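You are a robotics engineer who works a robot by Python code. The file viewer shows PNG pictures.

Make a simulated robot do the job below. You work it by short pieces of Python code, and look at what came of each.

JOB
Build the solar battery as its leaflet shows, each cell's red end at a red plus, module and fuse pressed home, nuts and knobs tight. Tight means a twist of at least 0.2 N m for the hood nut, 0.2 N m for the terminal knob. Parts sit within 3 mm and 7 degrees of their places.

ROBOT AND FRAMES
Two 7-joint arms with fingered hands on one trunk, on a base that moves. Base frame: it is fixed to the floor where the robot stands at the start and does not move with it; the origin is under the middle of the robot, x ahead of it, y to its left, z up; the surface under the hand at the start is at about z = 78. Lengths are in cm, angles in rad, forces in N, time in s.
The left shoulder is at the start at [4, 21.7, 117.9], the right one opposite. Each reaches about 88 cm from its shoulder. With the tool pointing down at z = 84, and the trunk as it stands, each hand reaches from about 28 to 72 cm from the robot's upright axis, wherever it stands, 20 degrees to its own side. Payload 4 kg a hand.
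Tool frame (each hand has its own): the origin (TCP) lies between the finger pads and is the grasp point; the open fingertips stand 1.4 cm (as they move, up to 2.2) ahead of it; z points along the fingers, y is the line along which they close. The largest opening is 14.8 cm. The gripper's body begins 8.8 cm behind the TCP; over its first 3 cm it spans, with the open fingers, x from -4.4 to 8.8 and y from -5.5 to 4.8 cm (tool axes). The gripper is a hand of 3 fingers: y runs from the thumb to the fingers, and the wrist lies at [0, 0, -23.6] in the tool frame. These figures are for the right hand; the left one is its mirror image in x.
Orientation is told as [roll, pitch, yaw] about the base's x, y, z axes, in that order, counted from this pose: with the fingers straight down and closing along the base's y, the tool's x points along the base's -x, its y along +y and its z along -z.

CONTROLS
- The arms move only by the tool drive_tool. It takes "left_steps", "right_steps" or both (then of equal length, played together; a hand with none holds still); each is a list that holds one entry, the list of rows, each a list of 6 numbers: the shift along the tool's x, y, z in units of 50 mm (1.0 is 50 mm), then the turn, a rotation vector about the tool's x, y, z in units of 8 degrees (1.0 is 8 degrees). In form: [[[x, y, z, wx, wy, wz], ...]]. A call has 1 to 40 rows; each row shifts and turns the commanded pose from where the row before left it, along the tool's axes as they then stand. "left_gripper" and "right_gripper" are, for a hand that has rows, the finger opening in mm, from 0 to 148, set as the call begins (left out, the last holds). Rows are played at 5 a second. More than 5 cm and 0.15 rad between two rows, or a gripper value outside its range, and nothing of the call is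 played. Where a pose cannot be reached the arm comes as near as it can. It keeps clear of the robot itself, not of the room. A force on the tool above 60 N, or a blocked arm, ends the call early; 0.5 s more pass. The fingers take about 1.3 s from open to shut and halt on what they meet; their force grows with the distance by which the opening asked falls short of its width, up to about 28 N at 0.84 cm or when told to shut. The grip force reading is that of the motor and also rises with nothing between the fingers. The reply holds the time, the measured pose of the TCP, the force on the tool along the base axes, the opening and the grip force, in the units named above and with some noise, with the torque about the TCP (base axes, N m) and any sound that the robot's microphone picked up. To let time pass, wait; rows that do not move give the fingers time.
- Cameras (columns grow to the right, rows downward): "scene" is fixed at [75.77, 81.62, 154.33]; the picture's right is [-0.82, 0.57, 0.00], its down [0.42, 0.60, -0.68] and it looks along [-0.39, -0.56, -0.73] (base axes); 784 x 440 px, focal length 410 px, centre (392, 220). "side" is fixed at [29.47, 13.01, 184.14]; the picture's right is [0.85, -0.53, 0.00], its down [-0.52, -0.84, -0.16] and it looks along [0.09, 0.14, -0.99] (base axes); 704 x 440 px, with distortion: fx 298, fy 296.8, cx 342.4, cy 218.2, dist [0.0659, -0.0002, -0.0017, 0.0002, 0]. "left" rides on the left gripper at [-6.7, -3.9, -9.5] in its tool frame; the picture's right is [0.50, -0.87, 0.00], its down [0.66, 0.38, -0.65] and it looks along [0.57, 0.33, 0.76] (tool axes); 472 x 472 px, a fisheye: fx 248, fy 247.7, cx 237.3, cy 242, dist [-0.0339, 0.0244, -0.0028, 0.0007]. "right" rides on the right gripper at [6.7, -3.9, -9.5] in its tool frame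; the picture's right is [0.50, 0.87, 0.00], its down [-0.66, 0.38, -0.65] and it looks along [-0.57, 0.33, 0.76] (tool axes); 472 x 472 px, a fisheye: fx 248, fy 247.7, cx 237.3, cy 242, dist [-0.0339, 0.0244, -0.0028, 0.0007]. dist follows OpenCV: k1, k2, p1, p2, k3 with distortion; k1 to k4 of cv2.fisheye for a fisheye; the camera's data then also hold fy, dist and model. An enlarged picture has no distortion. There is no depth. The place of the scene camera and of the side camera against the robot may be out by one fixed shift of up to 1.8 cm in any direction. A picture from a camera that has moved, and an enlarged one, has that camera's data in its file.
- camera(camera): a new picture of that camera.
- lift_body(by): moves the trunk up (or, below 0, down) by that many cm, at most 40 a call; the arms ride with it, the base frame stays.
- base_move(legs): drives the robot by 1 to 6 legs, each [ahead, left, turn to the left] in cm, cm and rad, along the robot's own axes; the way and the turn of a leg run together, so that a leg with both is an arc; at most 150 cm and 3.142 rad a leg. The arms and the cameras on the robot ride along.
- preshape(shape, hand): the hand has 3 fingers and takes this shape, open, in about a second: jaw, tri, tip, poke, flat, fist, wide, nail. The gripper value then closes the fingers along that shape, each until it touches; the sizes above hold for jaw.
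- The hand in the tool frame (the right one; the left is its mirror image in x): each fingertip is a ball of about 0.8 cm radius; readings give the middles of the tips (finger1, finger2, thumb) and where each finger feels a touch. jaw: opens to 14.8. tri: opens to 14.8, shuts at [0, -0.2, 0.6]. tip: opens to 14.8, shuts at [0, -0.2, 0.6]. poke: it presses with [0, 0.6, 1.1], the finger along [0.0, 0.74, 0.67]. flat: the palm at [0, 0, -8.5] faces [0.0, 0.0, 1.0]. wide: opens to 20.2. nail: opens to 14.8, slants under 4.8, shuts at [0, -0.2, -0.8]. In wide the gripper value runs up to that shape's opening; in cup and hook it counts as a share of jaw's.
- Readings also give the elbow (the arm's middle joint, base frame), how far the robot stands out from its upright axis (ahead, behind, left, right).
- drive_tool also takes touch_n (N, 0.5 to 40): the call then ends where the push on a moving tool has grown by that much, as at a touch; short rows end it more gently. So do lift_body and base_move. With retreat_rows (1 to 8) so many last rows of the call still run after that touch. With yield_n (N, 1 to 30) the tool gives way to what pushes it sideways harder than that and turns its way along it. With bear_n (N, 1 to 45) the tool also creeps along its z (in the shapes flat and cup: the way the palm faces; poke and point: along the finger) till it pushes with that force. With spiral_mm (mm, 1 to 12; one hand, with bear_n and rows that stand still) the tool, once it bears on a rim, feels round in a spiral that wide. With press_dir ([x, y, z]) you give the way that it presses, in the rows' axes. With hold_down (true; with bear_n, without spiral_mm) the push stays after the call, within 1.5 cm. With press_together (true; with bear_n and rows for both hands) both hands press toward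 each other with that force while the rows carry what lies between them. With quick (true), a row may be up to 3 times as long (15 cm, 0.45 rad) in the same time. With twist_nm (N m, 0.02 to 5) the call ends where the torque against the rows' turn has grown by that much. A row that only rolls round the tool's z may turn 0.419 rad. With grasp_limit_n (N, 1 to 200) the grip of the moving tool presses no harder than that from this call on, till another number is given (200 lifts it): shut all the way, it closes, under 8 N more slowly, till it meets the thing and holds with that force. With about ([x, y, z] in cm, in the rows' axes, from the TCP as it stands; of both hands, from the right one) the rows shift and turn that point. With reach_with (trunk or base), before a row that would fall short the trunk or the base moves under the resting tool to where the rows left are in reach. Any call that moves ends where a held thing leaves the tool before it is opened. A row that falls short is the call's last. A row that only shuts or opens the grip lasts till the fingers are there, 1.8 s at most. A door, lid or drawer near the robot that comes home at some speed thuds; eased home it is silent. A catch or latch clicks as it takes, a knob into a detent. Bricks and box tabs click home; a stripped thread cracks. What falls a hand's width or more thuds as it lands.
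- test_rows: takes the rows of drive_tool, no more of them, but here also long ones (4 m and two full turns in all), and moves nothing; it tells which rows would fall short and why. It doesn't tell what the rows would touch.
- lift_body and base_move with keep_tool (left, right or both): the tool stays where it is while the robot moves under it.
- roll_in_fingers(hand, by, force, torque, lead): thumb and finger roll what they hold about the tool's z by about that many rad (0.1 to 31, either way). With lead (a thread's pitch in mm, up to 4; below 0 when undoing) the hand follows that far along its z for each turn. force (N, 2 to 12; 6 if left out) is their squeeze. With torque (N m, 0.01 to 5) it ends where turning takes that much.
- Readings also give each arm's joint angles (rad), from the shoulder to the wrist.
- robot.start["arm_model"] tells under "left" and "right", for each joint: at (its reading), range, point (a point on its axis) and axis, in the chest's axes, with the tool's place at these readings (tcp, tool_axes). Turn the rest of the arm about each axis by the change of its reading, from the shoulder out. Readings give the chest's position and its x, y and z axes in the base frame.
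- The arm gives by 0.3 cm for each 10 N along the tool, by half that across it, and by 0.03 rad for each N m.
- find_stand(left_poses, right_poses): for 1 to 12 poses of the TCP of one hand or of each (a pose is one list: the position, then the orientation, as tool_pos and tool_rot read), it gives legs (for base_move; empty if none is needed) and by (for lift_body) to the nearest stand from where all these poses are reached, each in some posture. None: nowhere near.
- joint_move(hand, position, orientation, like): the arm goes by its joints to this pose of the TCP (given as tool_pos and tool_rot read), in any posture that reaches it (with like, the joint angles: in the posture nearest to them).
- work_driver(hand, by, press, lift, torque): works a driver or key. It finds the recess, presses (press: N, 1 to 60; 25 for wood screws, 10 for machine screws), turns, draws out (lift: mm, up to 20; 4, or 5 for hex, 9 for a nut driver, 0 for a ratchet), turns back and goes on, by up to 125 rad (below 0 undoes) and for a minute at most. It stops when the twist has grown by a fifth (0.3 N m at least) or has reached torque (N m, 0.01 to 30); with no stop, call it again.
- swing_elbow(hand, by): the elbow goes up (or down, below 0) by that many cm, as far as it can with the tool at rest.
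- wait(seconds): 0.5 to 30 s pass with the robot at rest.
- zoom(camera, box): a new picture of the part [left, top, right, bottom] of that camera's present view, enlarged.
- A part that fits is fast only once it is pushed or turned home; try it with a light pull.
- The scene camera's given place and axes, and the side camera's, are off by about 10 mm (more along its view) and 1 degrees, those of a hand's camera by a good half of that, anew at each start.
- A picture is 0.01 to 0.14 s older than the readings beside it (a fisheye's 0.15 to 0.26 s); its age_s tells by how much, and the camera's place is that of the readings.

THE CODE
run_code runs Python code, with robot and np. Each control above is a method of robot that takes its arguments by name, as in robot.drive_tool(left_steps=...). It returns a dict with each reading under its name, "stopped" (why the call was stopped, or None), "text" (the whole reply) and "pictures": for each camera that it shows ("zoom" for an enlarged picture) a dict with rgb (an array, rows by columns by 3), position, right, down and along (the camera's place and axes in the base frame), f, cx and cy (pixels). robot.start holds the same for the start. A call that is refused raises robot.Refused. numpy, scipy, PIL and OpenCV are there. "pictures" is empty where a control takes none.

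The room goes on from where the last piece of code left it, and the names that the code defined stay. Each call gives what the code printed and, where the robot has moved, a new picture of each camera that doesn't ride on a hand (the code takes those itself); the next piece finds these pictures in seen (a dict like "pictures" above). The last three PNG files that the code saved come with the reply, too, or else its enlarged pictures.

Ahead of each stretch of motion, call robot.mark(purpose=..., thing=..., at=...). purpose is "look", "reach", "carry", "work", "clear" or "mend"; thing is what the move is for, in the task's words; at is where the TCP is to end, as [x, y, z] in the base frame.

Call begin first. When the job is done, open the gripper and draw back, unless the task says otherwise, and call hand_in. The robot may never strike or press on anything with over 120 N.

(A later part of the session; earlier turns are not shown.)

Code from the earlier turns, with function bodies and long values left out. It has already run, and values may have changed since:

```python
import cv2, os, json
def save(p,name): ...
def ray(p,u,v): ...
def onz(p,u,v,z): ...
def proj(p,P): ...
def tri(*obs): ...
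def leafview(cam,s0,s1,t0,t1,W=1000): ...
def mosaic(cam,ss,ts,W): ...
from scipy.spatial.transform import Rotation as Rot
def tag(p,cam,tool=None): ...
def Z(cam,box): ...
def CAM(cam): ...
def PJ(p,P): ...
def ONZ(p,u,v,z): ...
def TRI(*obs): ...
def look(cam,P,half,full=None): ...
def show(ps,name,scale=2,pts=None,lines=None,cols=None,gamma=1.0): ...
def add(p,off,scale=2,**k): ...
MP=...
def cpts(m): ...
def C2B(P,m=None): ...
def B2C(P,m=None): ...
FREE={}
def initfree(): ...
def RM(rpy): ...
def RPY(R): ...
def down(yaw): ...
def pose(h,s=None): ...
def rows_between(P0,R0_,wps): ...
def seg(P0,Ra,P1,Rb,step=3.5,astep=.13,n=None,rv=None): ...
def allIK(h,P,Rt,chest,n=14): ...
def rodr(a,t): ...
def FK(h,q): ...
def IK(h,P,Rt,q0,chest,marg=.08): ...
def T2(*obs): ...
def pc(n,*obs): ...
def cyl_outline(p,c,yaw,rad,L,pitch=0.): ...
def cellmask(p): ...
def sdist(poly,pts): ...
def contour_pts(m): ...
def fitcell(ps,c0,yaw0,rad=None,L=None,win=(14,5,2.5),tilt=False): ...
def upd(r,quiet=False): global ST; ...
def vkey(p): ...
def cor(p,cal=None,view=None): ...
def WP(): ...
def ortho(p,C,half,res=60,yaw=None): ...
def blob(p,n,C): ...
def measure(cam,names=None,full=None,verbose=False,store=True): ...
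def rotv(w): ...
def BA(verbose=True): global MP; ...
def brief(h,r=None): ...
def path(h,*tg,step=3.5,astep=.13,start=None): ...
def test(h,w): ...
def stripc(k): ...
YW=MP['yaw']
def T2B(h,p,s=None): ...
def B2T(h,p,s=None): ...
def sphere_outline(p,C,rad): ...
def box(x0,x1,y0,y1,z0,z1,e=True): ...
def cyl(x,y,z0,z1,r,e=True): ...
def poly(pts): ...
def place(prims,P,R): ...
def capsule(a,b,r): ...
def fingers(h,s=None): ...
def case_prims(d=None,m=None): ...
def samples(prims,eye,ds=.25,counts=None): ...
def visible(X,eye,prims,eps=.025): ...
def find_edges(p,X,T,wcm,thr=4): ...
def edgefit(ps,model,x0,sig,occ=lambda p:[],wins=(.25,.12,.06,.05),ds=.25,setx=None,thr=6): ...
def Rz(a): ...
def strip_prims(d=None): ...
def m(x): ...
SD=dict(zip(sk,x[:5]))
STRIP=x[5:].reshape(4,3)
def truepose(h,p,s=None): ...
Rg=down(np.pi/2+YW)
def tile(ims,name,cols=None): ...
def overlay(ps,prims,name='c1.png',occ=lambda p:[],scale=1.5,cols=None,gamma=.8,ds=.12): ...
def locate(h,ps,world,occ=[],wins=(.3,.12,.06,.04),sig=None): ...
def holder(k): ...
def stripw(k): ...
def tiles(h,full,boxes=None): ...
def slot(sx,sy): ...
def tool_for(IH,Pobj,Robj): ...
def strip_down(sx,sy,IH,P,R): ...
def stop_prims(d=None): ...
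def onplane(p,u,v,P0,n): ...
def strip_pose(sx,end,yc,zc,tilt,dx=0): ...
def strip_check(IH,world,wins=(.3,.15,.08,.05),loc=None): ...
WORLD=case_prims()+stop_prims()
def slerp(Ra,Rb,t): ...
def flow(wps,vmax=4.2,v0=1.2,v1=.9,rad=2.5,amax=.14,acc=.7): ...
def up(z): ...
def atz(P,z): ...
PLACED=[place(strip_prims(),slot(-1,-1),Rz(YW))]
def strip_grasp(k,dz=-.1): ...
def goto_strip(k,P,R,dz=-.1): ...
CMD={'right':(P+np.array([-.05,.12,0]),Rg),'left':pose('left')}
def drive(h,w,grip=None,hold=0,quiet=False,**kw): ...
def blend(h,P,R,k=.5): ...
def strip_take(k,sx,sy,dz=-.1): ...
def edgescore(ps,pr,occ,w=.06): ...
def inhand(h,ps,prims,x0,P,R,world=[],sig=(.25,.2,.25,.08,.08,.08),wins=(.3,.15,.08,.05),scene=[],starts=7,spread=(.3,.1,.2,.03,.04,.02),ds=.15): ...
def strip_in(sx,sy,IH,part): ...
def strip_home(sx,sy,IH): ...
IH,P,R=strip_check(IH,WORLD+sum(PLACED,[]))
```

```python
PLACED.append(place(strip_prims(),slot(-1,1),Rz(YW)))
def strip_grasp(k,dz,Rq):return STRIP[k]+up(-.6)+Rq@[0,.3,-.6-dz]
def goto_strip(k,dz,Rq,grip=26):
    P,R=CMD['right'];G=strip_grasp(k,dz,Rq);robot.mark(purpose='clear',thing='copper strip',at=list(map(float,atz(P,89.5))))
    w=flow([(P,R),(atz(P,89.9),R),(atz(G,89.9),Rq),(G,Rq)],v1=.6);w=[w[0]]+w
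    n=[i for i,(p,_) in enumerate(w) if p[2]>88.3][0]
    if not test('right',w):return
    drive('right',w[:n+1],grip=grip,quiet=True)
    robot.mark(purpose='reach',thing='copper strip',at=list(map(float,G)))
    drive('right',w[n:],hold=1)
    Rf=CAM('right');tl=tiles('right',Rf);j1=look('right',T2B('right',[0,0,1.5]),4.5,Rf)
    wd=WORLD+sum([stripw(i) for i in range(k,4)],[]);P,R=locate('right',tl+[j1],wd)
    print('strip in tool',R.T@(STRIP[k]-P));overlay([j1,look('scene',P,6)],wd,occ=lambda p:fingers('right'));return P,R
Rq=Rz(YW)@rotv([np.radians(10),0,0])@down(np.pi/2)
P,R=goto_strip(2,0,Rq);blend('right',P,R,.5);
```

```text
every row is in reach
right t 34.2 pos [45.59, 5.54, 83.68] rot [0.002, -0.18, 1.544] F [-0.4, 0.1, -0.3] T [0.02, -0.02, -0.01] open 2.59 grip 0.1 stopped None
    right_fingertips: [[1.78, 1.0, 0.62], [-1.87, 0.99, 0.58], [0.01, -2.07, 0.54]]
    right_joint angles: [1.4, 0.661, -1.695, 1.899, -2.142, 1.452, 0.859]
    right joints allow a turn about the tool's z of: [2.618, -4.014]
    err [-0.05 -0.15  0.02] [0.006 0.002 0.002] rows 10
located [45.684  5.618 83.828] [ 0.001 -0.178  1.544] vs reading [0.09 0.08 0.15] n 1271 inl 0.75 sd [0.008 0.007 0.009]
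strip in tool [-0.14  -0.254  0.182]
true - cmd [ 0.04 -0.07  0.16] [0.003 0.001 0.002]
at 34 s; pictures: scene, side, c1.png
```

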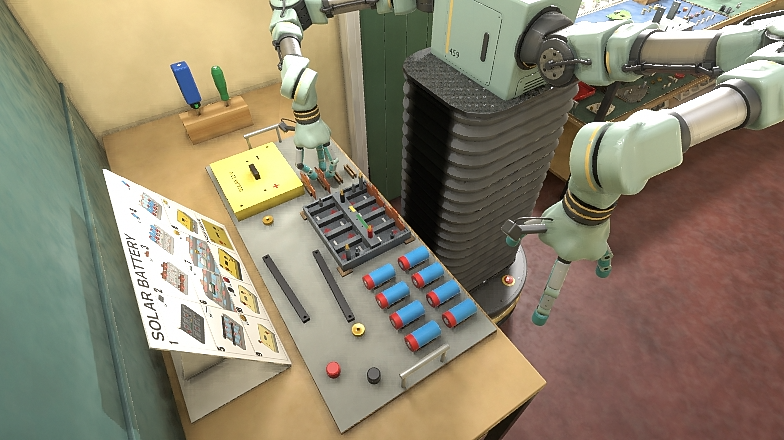

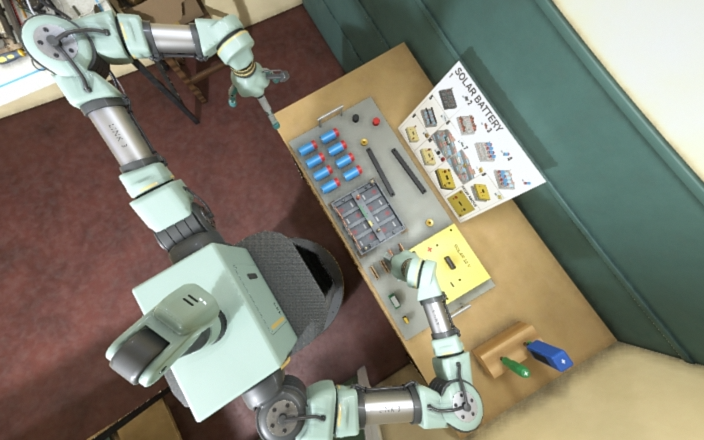

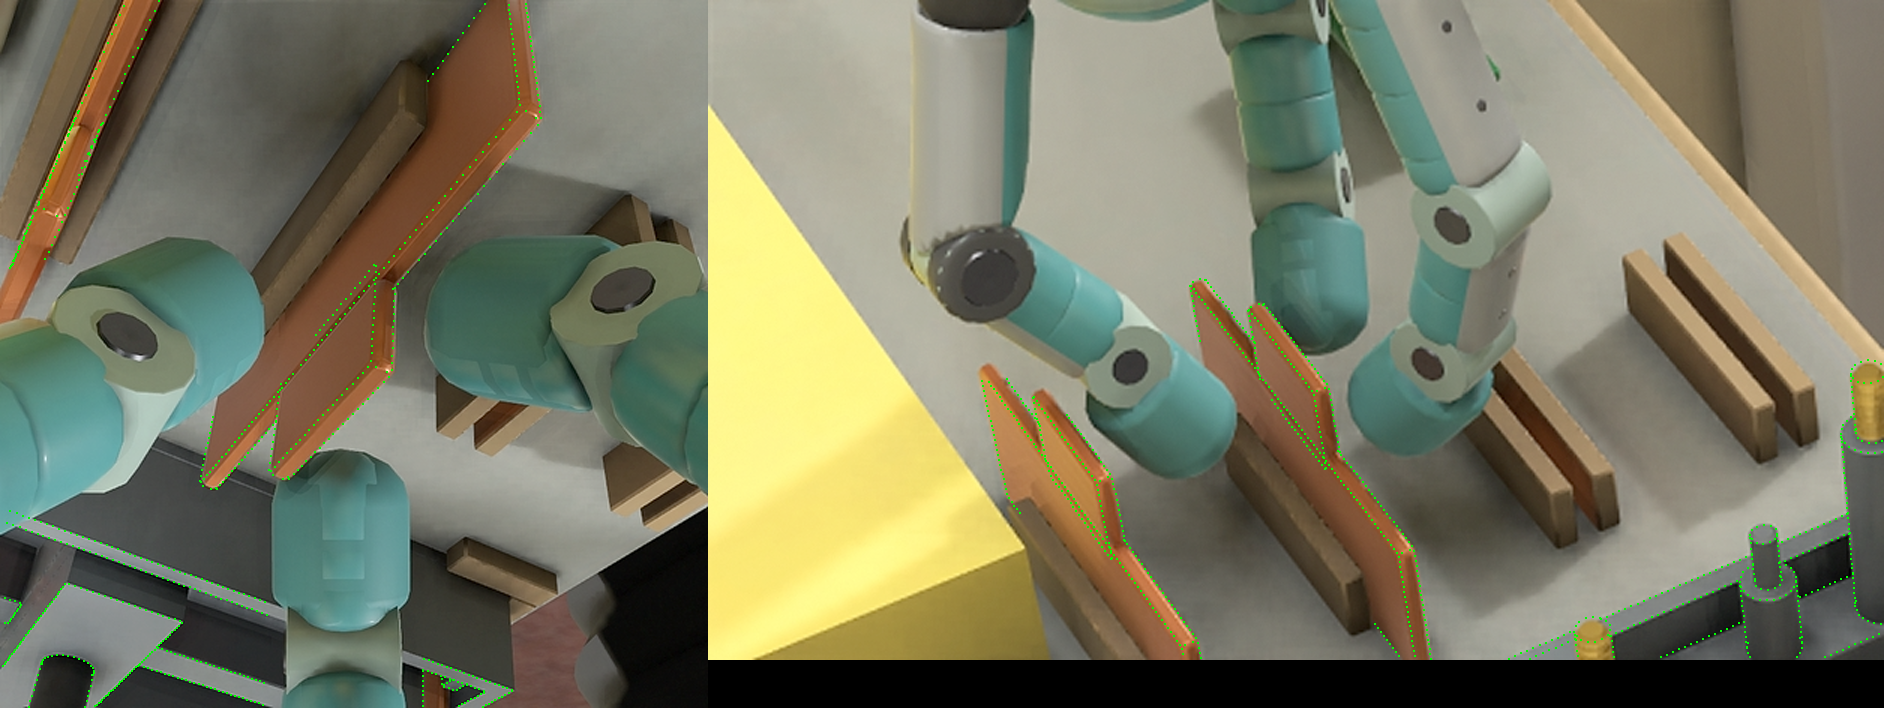

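```python
def strip_take(k,sx,sy,P,R):
    G,Rq=CMD['right']
    drive('right',[CMD['right']],grip=0,hold=1,grasp_limit_n=14)
    o=R.T@(STRIP[k]-P);IH=(np.array([o[0],-.45,o[2]-.2]),rotv(np.radians([-2.3,0,0]))@R.T@Rz(YW))
    y0=sy*MP['pit']-SD['L']
    Tg,Rt=tool_for(IH,*strip_pose(sx,-1,y0+.2,3.3,4.5,-.2))
    robot.mark(purpose='carry',thing='copper strip',at=list(map(float,tool_for(IH,slot(sx,sy),Rz(YW))[0])))
    zc=92.3
    w=flow([CMD['right'],(atz(G,zc),Rq),(atz(Tg,zc),Rt),(Tg,Rt)],v0=.8,v1=.6)
    if test('right',w):drive('right',w,hold=1)
    return IH
IH=strip_take(2,1,1,P,R)
IH,P,R=strip_check(IH,WORLD+sum(PLACED,[]));blend('right',P,R,.4);
```

```text
right t 35.7 pos [45.6, 5.56, 83.66] rot [0.0, -0.18, 1.544] F [0.0, 0.5, 0.1] T [-0.02, 0.02, 0.0] open 0.15 grip 14.5 stopped None
    right_mean force: [-0.29, -0.1, 0.22]
    right_fingertips: [[0.63, 0.49, 0.59], [-0.61, 0.41, 0.53], [0.03, -1.0, 0.61]]
    right_touch: [[0.27, 0.25, 0.52], [-0.36, 0.24, 0.53], [-0.05, -0.35, 0.68]]
    right_joint angles: [1.4, 0.661, -1.695, 1.899, -2.142, 1.452, 0.859]
    right joints allow a turn about the tool's z of: [2.618, -4.014]
    err [-0.06 -0.09 -0.09] [ 0.004 -0.001  0.   ] rows 1
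every row is in reach
right t 38.8 pos [54.07, 27.79, 87.38] rot [-0.04, -0.252, 1.545] F [0.6, 1.0, -1.0] T [0.01, 0.02, 0.0] open 0.19 grip 14.2 stopped None
    right_fingertips: [[0.52, 0.47, 0.49], [-0.61, 0.41, 0.53], [0.03, -0.92, 0.54]]
    right_touch: [-, -, [0.02, -0.37, 0.6]]
    right_joint angles: [1.44, 0.066, -1.609, 1.283, -2.063, 1.461, 0.82]
    right joints allow a turn about the tool's z of: [2.618, -3.84]
    err [-0.13 -0.08 -0.28] [-0.004 -0.001  0.   ] rows 13
located [54.101 27.902 87.421] [-0.039 -0.251  1.544] vs reading [0.03 0.11 0.04] n 1247 inl 0.77 sd [0.009 0.014 0.009]
in hand [-0.214 -0.429  0.009] deg [-0.73  0.58  0.18] n 352 scores [np.float64(0.83), np.float64(0.82), np.float64(0.82), np.float64(0.82), np.float64(0.73), np.float64(0.72), np.float64(0.38)] sd [0.011 0.006 0.013] [0.09 0.25 0.11]
strip in case [8.1  4.53 8.12] tilt [ 3.6  0.8 -0. ] corners [array([8.02, 0.59, 3.11]), array([8.04, 9.06, 3.65])]
true - cmd [-0.1   0.03 -0.24] [-0.005  0.001  0.   ]
at 39 s; pictures: scene, side, c1.png
```

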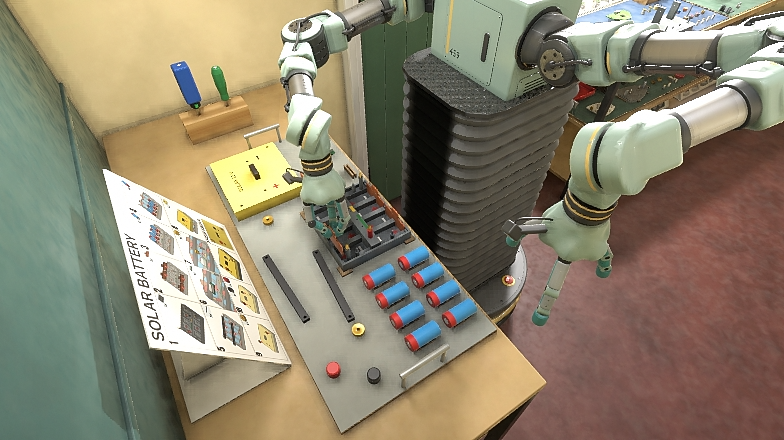

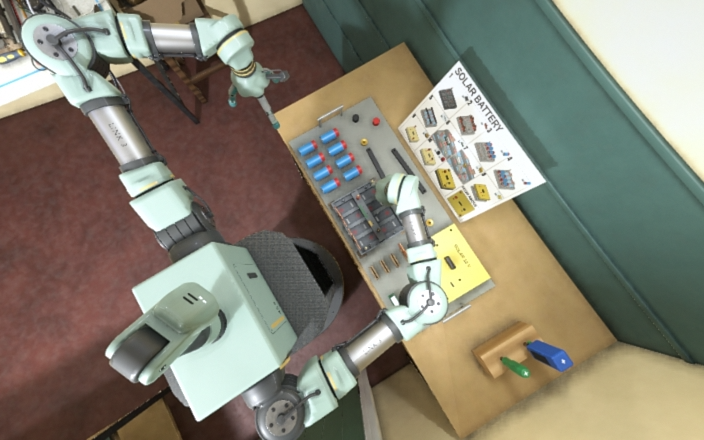

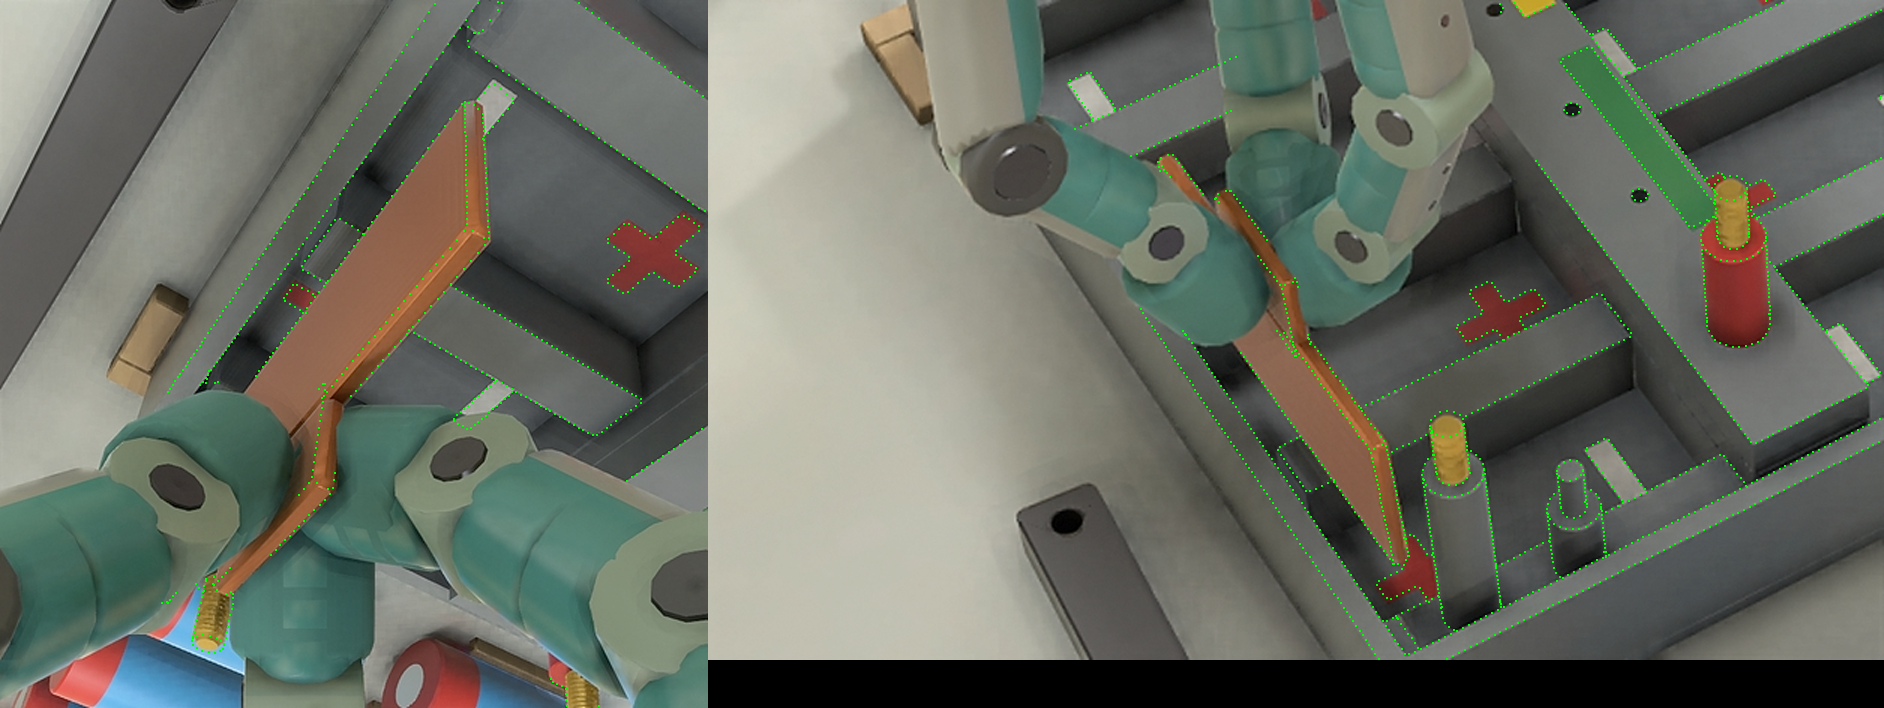

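```python
CMD['right']=(np.array([CMD['right'][0][0]-.03,CMD['right'][0][1],P[2]+.04]),CMD['right'][1])
def corners(IH,P,R): return [B2C(P+R@(IH[0]+IH[1]@[0,y*SD['L'],-SD['h']-SD['th']])) for y in(-1,1)]
def strip_finish(sx,sy,IH):
    strip_in(sx,sy,IH,0)
    IH,P,R=strip_check(IH,WORLD+sum(PLACED,[]));blend('right',P,R,.8)
    a,b=corners(IH,P,R);y0=sy*MP['pit']-SD['L']
    if a[2]<1.98 and abs(a[1]-y0)<.2 and b[1]<y0+2*SD['L']+.12 and abs(abs(a[0])-8.41)<.2:
        strip_home(sx,sy,IH);IH,P,R=strip_check(IH,WORLD+sum(PLACED,[]));blend('right',P,R,.4)
    else:print('NOT CLEAR')
    return IH,P,R
IH,P,R=strip_finish(1,1,IH)
```

```text
right t 41.1 pos [54.5, 27.26, 86.16] rot [-0.052, -0.266, 1.549] F [0.6, 1.6, 0.2] T [0.05, -0.03, 0.05] open 0.19 grip 13.9 stopped None
    right_fingertips: [[0.52, 0.47, 0.49], [-0.61, 0.41, 0.53], [0.03, -0.92, 0.54]]
    right_touch: [-, -, [0.0, -0.4, 0.62]]
    right_joint angles: [1.414, 0.084, -1.609, 1.283, -2.073, 1.428, 0.817]
    right joints allow a turn about the tool's z of: [2.618, -3.84]
    err [ 0.05 -0.22  0.08] [-0.     0.001  0.001] rows 4
located [54.484 27.303 86.088] [-0.05  -0.266  1.548] vs reading [-0.02  0.04 -0.07] n 1057 inl 0.79 sd [0.009 0.013 0.008]
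in hand [-0.315 -0.461 -0.065] deg [-0.56 -2.3  -0.03] n 282 scores [np.float64(0.76), np.float64(0.75), np.float64(0.75), np.float64(0.69), np.float64(0.67), np.float64(0.65), np.float64(0.59)] sd [0.011 0.007 0.013] [0.13 0.28 0.15]
strip in case [8.52 4.02 6.9 ] tilt [6.7 0.7 0.3] corners [array([8.48, 0.36, 1.68]), array([8.45, 8.79, 2.68])]
true - cmd [ 0.03 -0.18  0.01] [-0.001  0.003  0.001]
right t 42.6 pos [54.43, 27.9, 83.94] rot [-0.066, -0.152, 1.544] F [-0.3, 0.3, 0.6] T [0.04, 0.03, 0.04] open 0.19 grip 14.0 stopped None
    right_fingertips: [[0.52, 0.47, 0.49], [-0.61, 0.41, 0.53], [0.03, -0.92, 0.54]]
    right_touch: [-, -, [0.08, -0.41, 0.6]]
    right_joint angles: [1.422, -0.01, -1.688, 1.192, -2.112, 1.473, 0.826]
    right joints allow a turn about the tool's z of: [2.443, -3.84]
    err [0.03 0.02 0.17] [ 0.004 -0.004 -0.002] rows 5
located [54.367 27.938 83.898] [-0.065 -0.151  1.545] vs reading [-0.06  0.04 -0.04] n 925 inl 0.8 sd [0.009 0.013 0.008]
in hand [-0.239 -0.46  -0.164] deg [0.38 0.17 0.3 ] n 231 scores [np.float64(0.7), np.float64(0.7), np.float64(0.7), np.float64(0.69), np.float64(0.65), np.float64(0.6), np.float64(0.55)] sd [0.012 0.009 0.017] [0.28 0.35 0.14]
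strip in case [8.38 4.57 4.77] tilt [ 0.  -0.5 -0.4] corners [array([8.39, 0.33, 0.01]), array([8.46, 8.82, 0.02])]
true - cmd [-0.03  0.06  0.13] [ 0.003 -0.004 -0.001]
at 43 s; pictures: scene, side, c1.png
```

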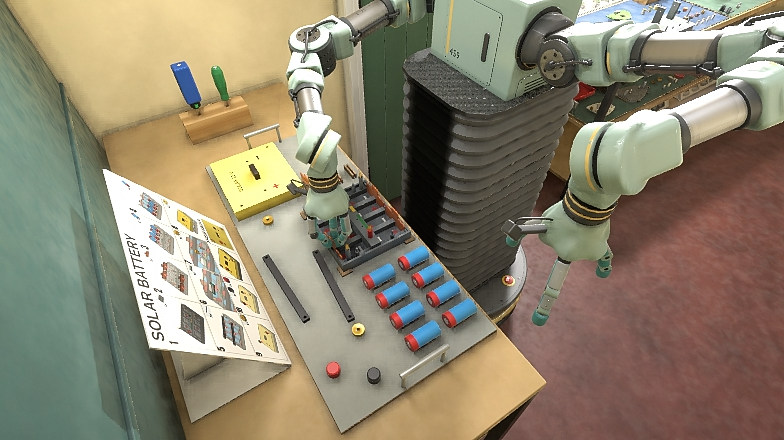

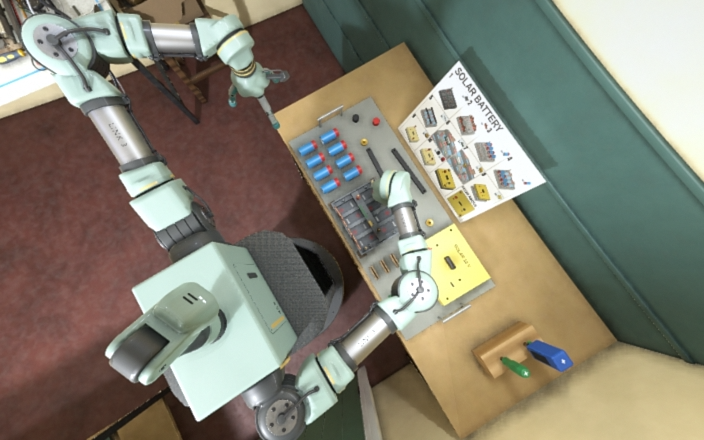

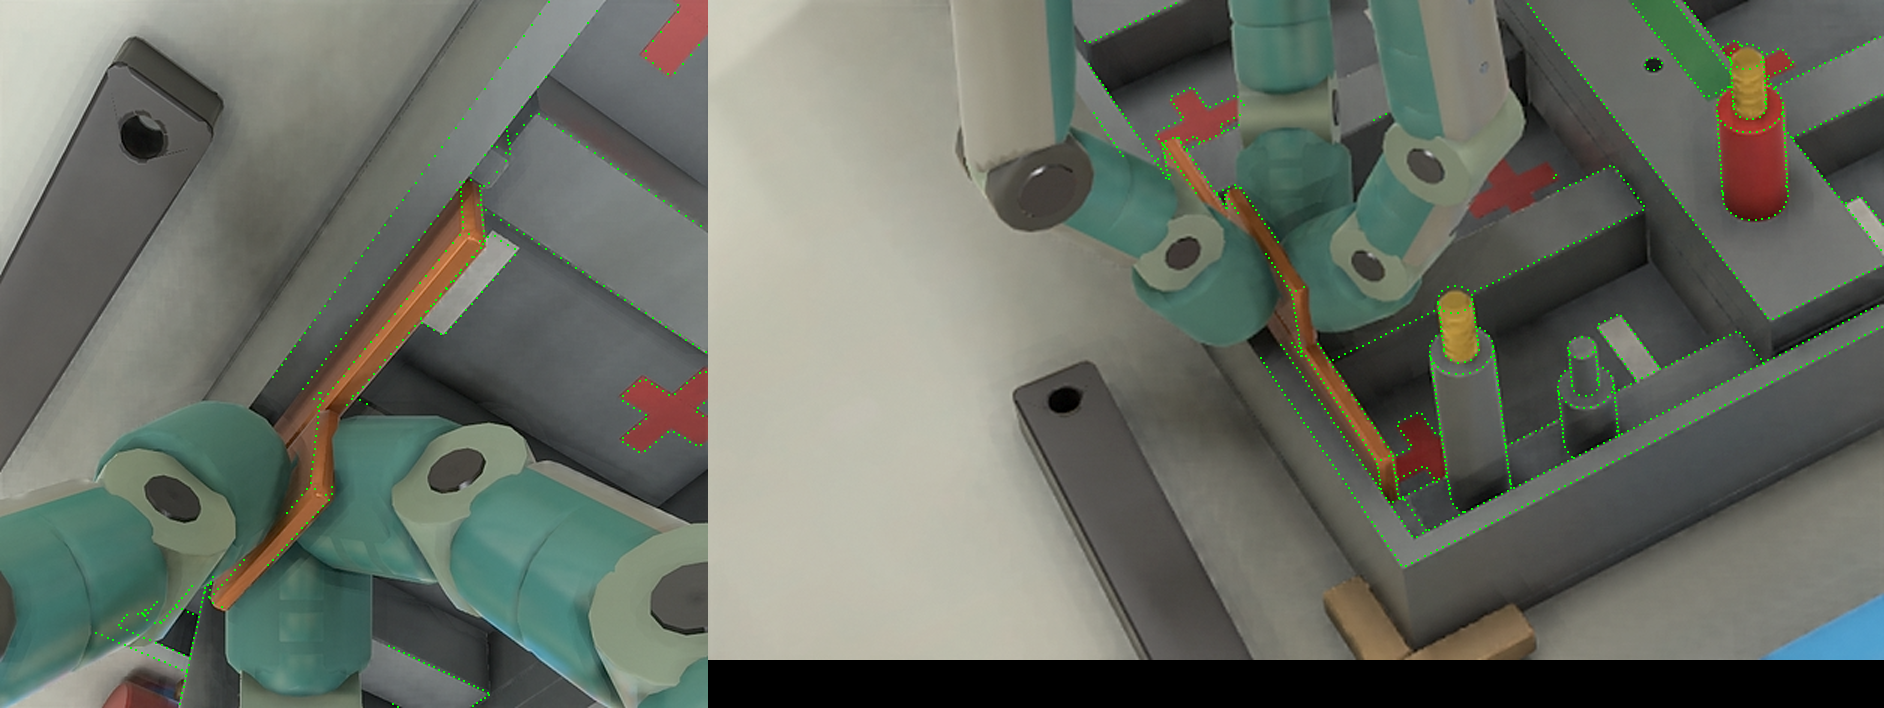

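```python
PLACED.append(place(strip_prims(),slot(1,1),Rz(YW)))
print(FREE['cNL'],FREE['cNR'],STRIP[3])
STRIP0=STRIP.copy()
def strip_grasp(k,dz,Rq):return STRIP[k]+up(-.6)+Rq@[-.1,.5,-.6-dz]
P,R=goto_strip(3,.15,Rg,grip=16);blend('right',P,R,.8);
```

```text
[51.645  6.395 82.298] [ 51.024 -14.789  82.309] [50.141  5.675 83.641]
every row is in reach
right t 47.2 pos [49.6, 5.71, 83.71] rot [-0.001, -0.002, 1.54] F [0.6, 0.0, 0.7] T [0.01, -0.03, 0.01] open 1.54 grip 0.0 stopped None
    right_fingertips: [[1.36, 0.75, 0.58], [-1.3, 0.81, 0.61], [0.06, -1.5, 0.63]]
    right_touch: [-, -, [0.11, -1.75, 1.36]]
    right_joint angles: [1.501, 0.497, -1.806, 1.705, -2.135, 1.557, 0.801]
    right joints allow a turn about the tool's z of: [2.618, -3.84]
    err [-0.04 -0.08 -0.08] [ 0.002 -0.001 -0.003] rows 10
located [49.506  5.693 83.667] [-0.003 -0.001  1.543] vs reading [-0.09 -0.02 -0.04] n 708 inl 0.82 sd [0.012 0.014 0.015]
strip in tool [ 0.    -0.635  0.028]
true - cmd [-0.14 -0.1  -0.12] [ 0.001 -0.003  0.   ]
at 47 s; pictures: scene, side, c1.png
```

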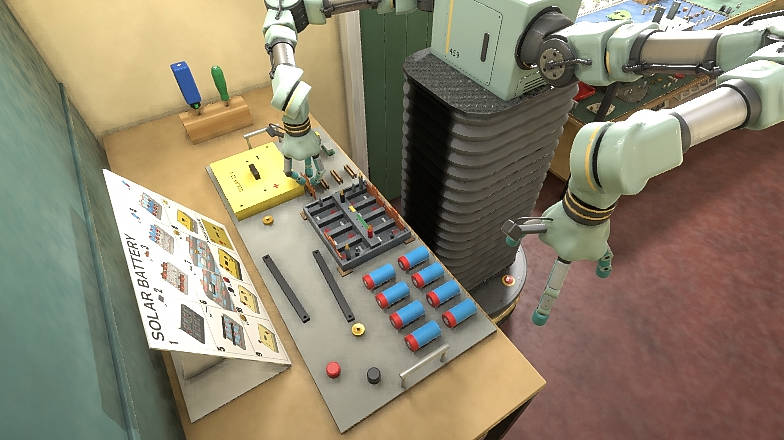

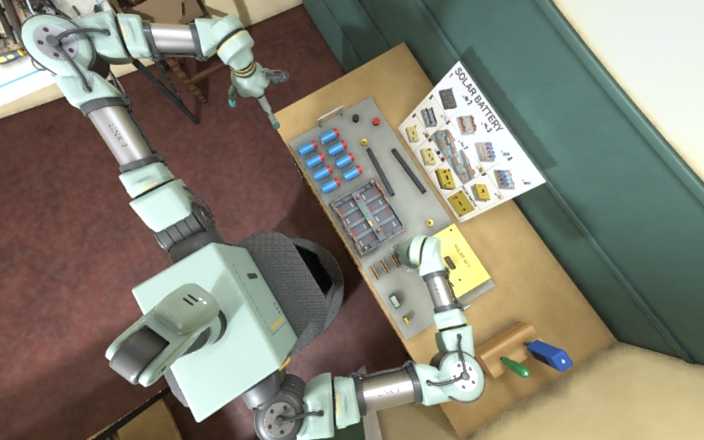

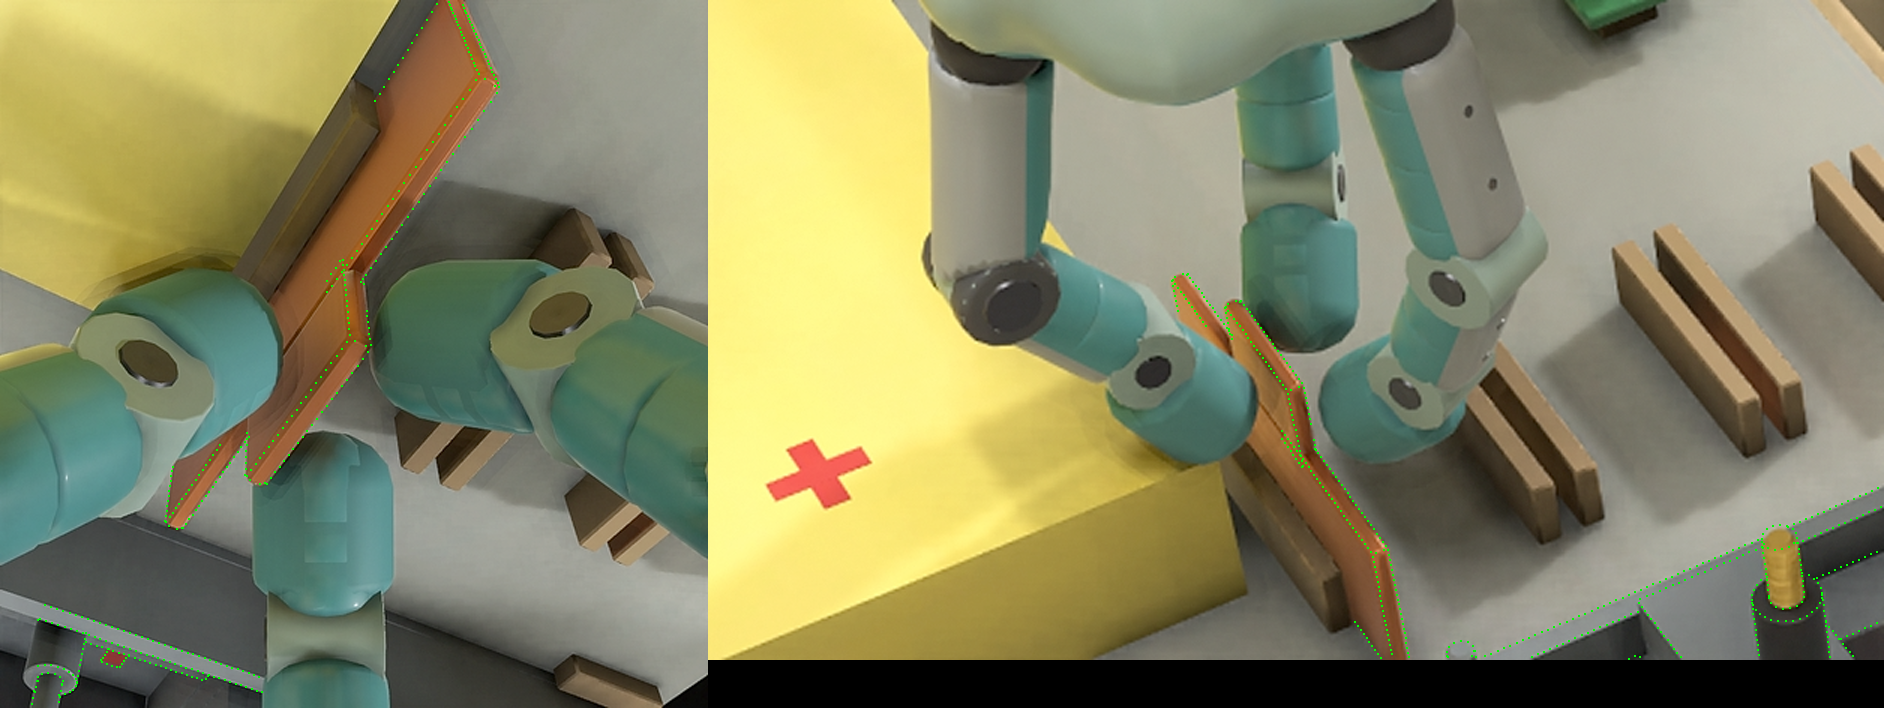

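```python
def strip_take(k,sx,sy,P,R,d=np.zeros(3)):
    G,Rq=CMD['right']
    drive('right',[(G,Rq),(G+d,Rq)],grip=0,hold=1,grasp_limit_n=14);G=G+d;P=P+d
    o=R.T@(STRIP[k]-P);IH=(np.array([o[0],-.45,o[2]-.2]),rotv(np.radians([-2.8,0,0]))@R.T@Rz(YW))
    y0=sy*MP['pit']-SD['L']
    Tg,Rt=tool_for(IH,*strip_pose(sx,-1,y0+.2,3.3,4.5,-.2))
    robot.mark(purpose='carry',thing='copper strip',at=list(map(float,tool_for(IH,slot(sx,sy),Rz(YW))[0])))
    zc=90.3
    w=flow([CMD['right'],(atz(G,zc),Rq),(atz(Tg,zc),Rt),(Tg,Rt)],v0=.8,v1=.6,rad=2)
    if test('right',w):drive('right',w,hold=1)
    return IH
IH=strip_take(3,1,-1,P,R,np.array([.22,0,.1]))
IH,P,R=strip_check(IH,WORLD+sum(PLACED,[]));blend('right',P,R,.6);
```

```text
right t 48.2 pos [49.82, 5.61, 83.78] rot [-0.001, -0.002, 1.54] F [-1.1, -0.4, 0.2] T [0.02, 0.02, 0.01] open 0.35 grip 13.6 stopped None
    right_fingertips: [[0.68, 0.49, 0.55], [-0.55, 0.52, 0.57], [0.02, -1.03, 0.65]]
    right_touch: [-, [-0.26, 0.27, 0.53], [0.0, -0.45, 0.56]]
    right_joint angles: [1.501, 0.494, -1.806, 1.695, -2.129, 1.557, 0.792]
    right joints allow a turn about the tool's z of: [2.618, -3.84]
    err [ 0.07 -0.1  -0.01] [ 0.001  0.002 -0.003] rows 2
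every row is in reach
right t 50.4 pos [54.08, 18.85, 87.63] rot [-0.048, -0.078, 1.54] F [-0.1, -0.1, -0.1] T [0.0, 0.01, -0.01] open 0.28 grip 14.2 stopped None
    right_fingertips: [[0.61, 0.51, 0.31], [-0.5, 0.48, 0.55], [-0.03, -0.89, 0.68]]
    right_touch: [-, [-0.23, 0.14, 0.53], [-0.01, -0.39, 0.4]]
    right_joint angles: [1.529, 0.192, -1.721, 1.417, -2.077, 1.569, 0.801]
    right joints allow a turn about the tool's z of: [2.618, -3.84]
    err [ 0.12  0.05 -0.  ] [-0.002  0.004 -0.002] rows 9
located [54.097 18.883 87.614] [-0.049 -0.078  1.542] vs reading [ 0.02  0.03 -0.02] n 1162 inl 0.71 sd [0.011 0.013 0.008]
in hand [ 0.037 -0.361 -0.018] deg [-0.6   0.68 -0.34] n 339 scores [np.float64(0.71), np.float64(0.71), np.float64(0.71), np.float64(0.7), np.float64(0.7), np.float64(0.66), np.float64(0.37)] sd [0.014 0.009 0.02 ] [0.1  0.36 0.14]
strip in case [ 8.27 -4.73  8.29] tilt [3.7 0.8 0.3] corners [array([ 8.21, -8.66,  3.27]), array([ 8.19, -0.19,  3.82])]
true - cmd [ 0.14  0.08 -0.02] [-0.002  0.004 -0.001]
at 50 s; pictures: scene, side, c1.png
```

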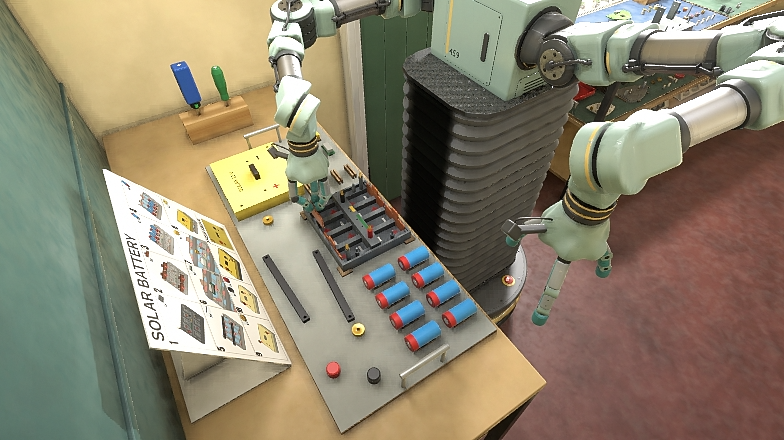

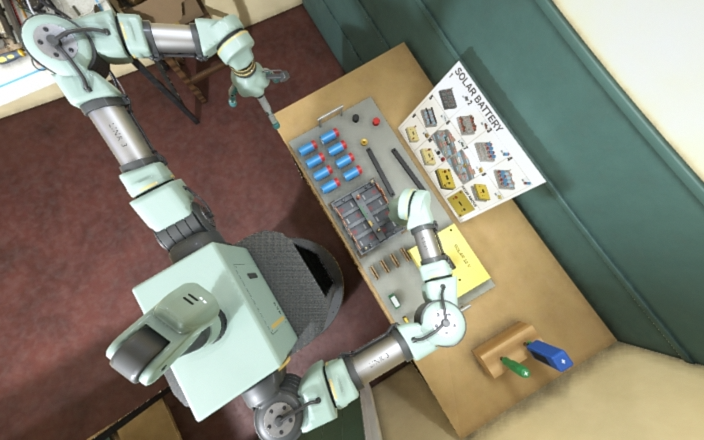

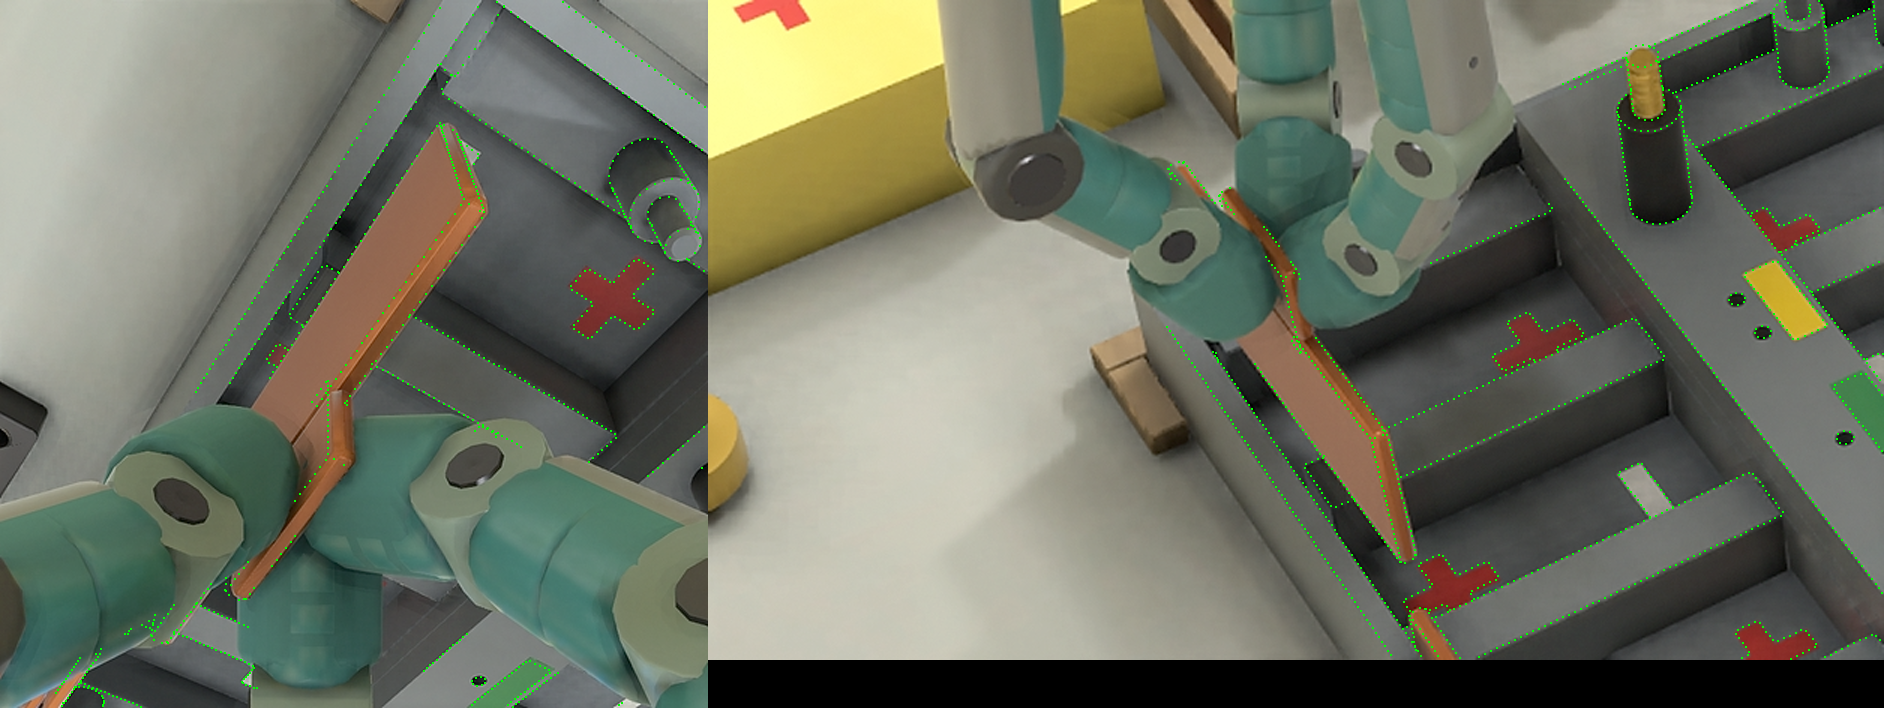

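```python
IH,P,R=strip_finish(1,-1,IH)
```

```text
right t 51.8 pos [54.23, 18.6, 86.11] rot [-0.056, -0.09, 1.535] F [-0.1, 0.4, -0.4] T [0.01, -0.01, 0.0] open 0.28 grip 14.3 stopped None
    right_fingertips: [[0.61, 0.51, 0.31], [-0.5, 0.48, 0.55], [-0.03, -0.89, 0.68]]
    right_touch: [-, [-0.15, 0.24, 0.65], [-0.03, -0.42, 0.51]]
    right_joint angles: [1.496, 0.204, -1.723, 1.415, -2.096, 1.532, 0.815]
    right joints allow a turn about the tool's z of: [2.618, -3.84]
    err [-0.05  0.08 -0.  ] [-0.002  0.006 -0.002] rows 4
located [54.242 18.688 86.141] [-0.056 -0.092  1.536] vs reading [0.01 0.09 0.03] n 995 inl 0.75 sd [0.011 0.013 0.009]
in hand [-0.019 -0.595 -0.134] deg [-1.26 -1.99  0.31] n 251 scores [np.float64(0.61), np.float64(0.61), np.float64(0.61), np.float64(0.61), np.float64(0.58), np.float64(0.46), np.float64(0.43)] sd [0.014 0.008 0.016] [0.17 0.3  0.13]
strip in case [ 8.64 -4.88  6.95] tilt [ 6.5  1.6 -0.2] corners [array([ 8.48, -8.56,  1.75]), array([ 8.54, -0.13,  2.71])]
true - cmd [-0.04  0.17  0.03] [ 0.     0.007 -0.001]
NOT CLEAR
at 52 s; pictures: scene, side, c1.png
```

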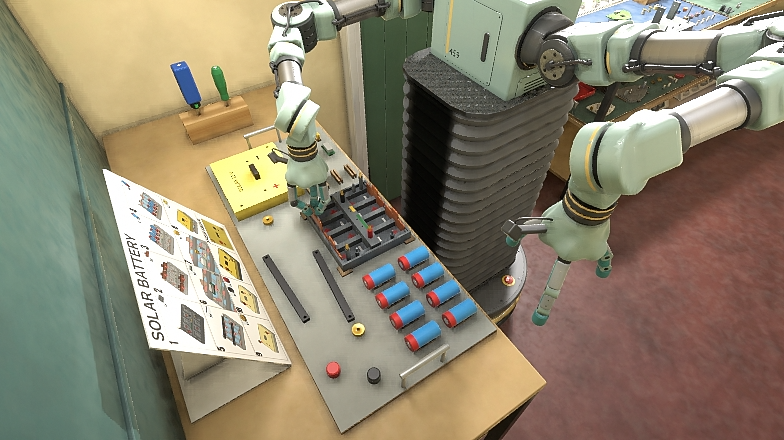

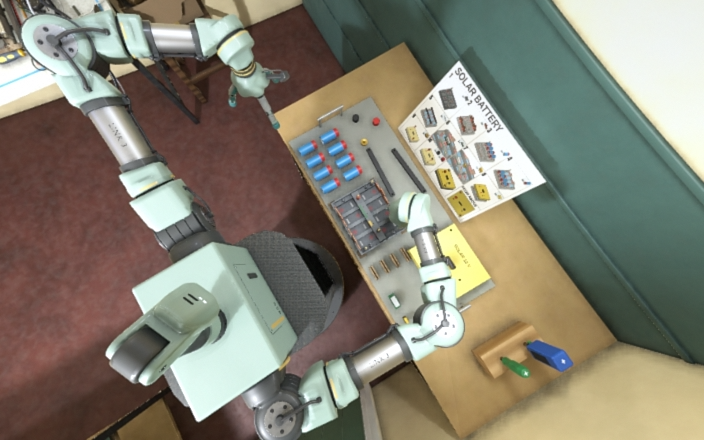

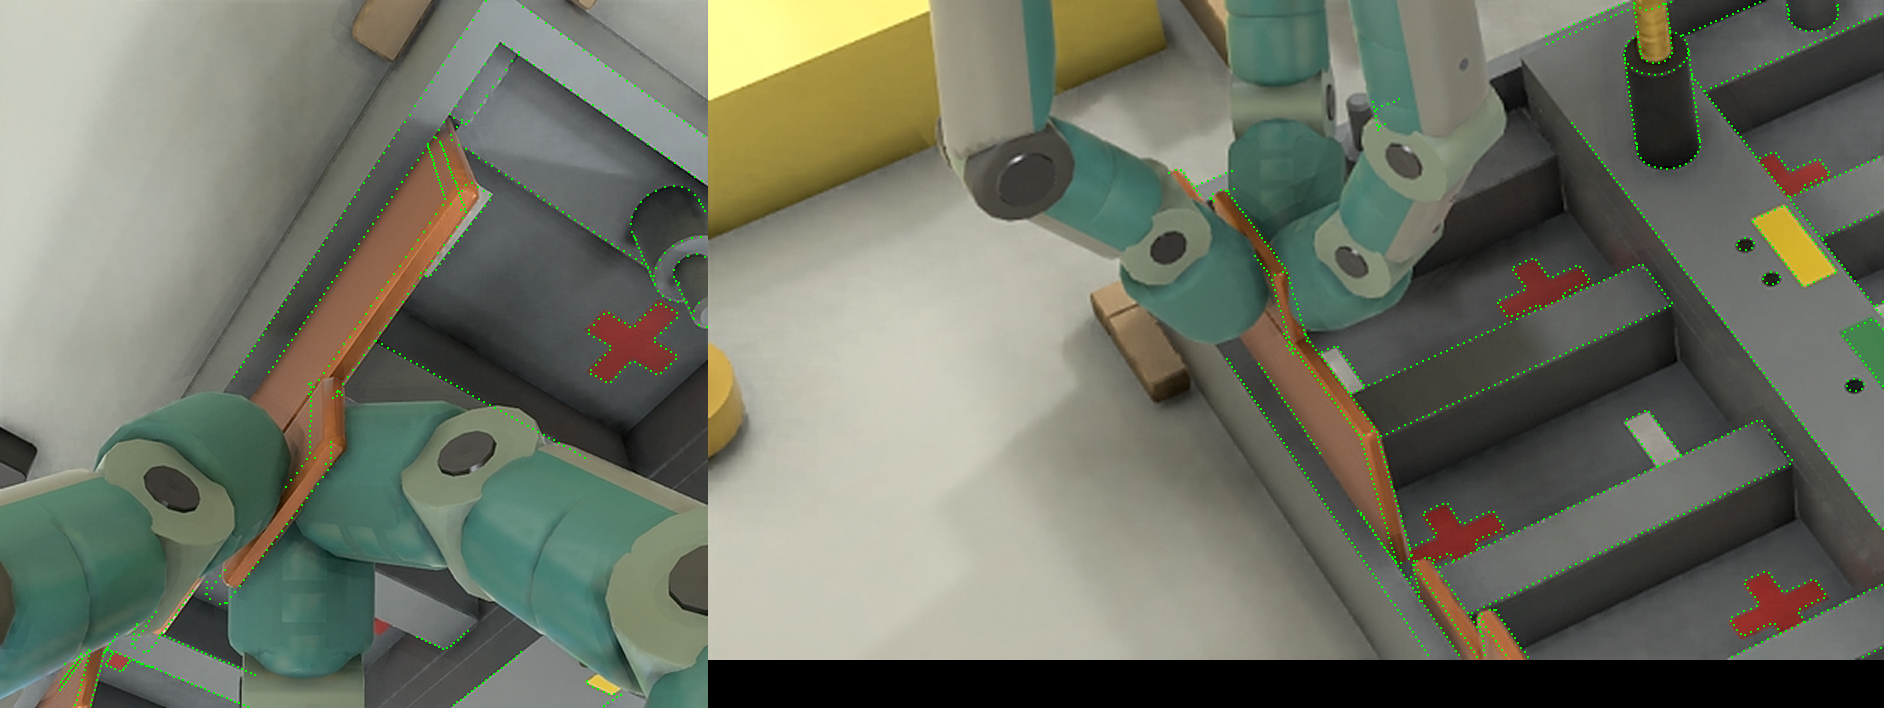

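```python
def prim_pts(pr,n=24):
    k,c,h,R,e=pr
    if k=='box':return c+(np.array([[i,j,l] for i in(-1,1) for j in(-1,1) for l in(-1,1)])*h)@R.T
    t=np.arange(n)*2*np.pi/n
    return c+np.vstack([np.stack([h[0]*np.cos(t),h[0]*np.sin(t),np.full(n,s*h[2])],1) for s in(-1,1)])@R.T
def hsv(p):return cv2.cvtColor(p['rgb'],cv2.COLOR_RGB2HSV).astype(int)
def copper(p):
    h=hsv(p);return (h[...,0]>=5)&(h[...,0]<=16)&(h[...,1]>70)&(h[...,2]>40)
def colourscore(ps,pr,occ,maskf):
    """share of the visible surface that has the part's colour, less the colour just outside its outline"""
    s=[]
    for p in ps:
        M=maskf(p);m=np.zeros(M.shape,np.uint8)
        for q in pr:
            if q[0]!='poly':cv2.fillConvexPoly(m,cv2.convexHull(np.round((PJ(p,prim_pts(q))-.5)*16).astype(np.int32)),1,shift=4)
        k=max(3,int(.3*p['f']/np.linalg.norm(pr[0][1]-p['position'])));ring=cv2.dilate(m,np.ones((2*k+1,2*k+1),np.uint8))>m
        s.append(((M&(m>0)).sum()-(M&ring).sum())/max(M[cv2.dilate(m,np.ones((2*k+1,2*k+1),np.uint8))>0].sum(),1))
    return np.mean(s)
def inhand(h,ps,prims,x0,P,R,world=[],sig=(.25,.2,.25,.08,.08,.08),wins=(.3,.15,.08,.05),scene=[],starts=7,spread=(.2,.1,.2,.02,.03,.02),ds=.15,maskf=None):
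    p0,R0=x0;fo=fingers(h)+world;res=[];rg=np.random.default_rng(1)
    def m(x):return place(prims,P+R@x[:3],R@rotv(x[3:])@R0)
    for i in range(2*starts):
        j=i//2
        if i%2==0:d=np.zeros(6) if j==0 else (rg.normal(size=6)*spread if j%2 else -d)
        x,info=edgefit(ps+scene,m,np.array(list(p0)+[0,0,0])+d,sig,occ=lambda p:fo,wins=wins if i%2 else wins[1:],ds=ds)
        res.append((edgescore(ps+scene,m(x),fo)+(colourscore(ps+scene,m(x),fo,maskf) if maskf else 0),x,info))
    res.sort(key=lambda a:-a[0]);sc,x,info=res[0]
    print('in hand',x[:3].round(3),'deg',np.degrees(x[3:]).round(2),'n',info['n'],'scores',[round(float(a[0]),2) for a in res[:8]],'sd',info['sd'][:3].round(3),np.degrees(info['sd'][3:]).round(2))
    return (x[:3],rotv(x[3:])@R0),m(x)
Rf=CAM('right');j1=look('right',T2B('right',[1,0,2.5]),4.5,Rf);j2=look('scene',T2B('right',[0,0,2.5]),6)
IH,pr=inhand('right',[j1],strip_prims(),(np.array([.08,-.4,-.05]),rotv(np.radians([1.2,1,-.3]))@IH[1]),P,R,WORLD,scene=[j2],maskf=copper)
print(corners(IH,P,R),np.degrees(Rot.from_matrix(Rz(-YW)@R@IH[1]).as_rotvec()));overlay([j1,j2],pr,occ=lambda p:fingers('right')+WORLD)
```

```text
in hand [ 0.128 -0.518  0.057] deg [-1.61  0.15  0.59] n 263 scores [1.58, 1.55, 1.55, 1.54, 1.54, 1.53, 1.5, 1.5] sd [0.012 0.008 0.017] [0.16 0.31 0.14]
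[array([ 8.356, -8.791,  1.62 ]), array([ 8.459, -0.341,  2.414])] [ 5.378  2.065 -0.524]
at 52 s; pictures: c1.png
```

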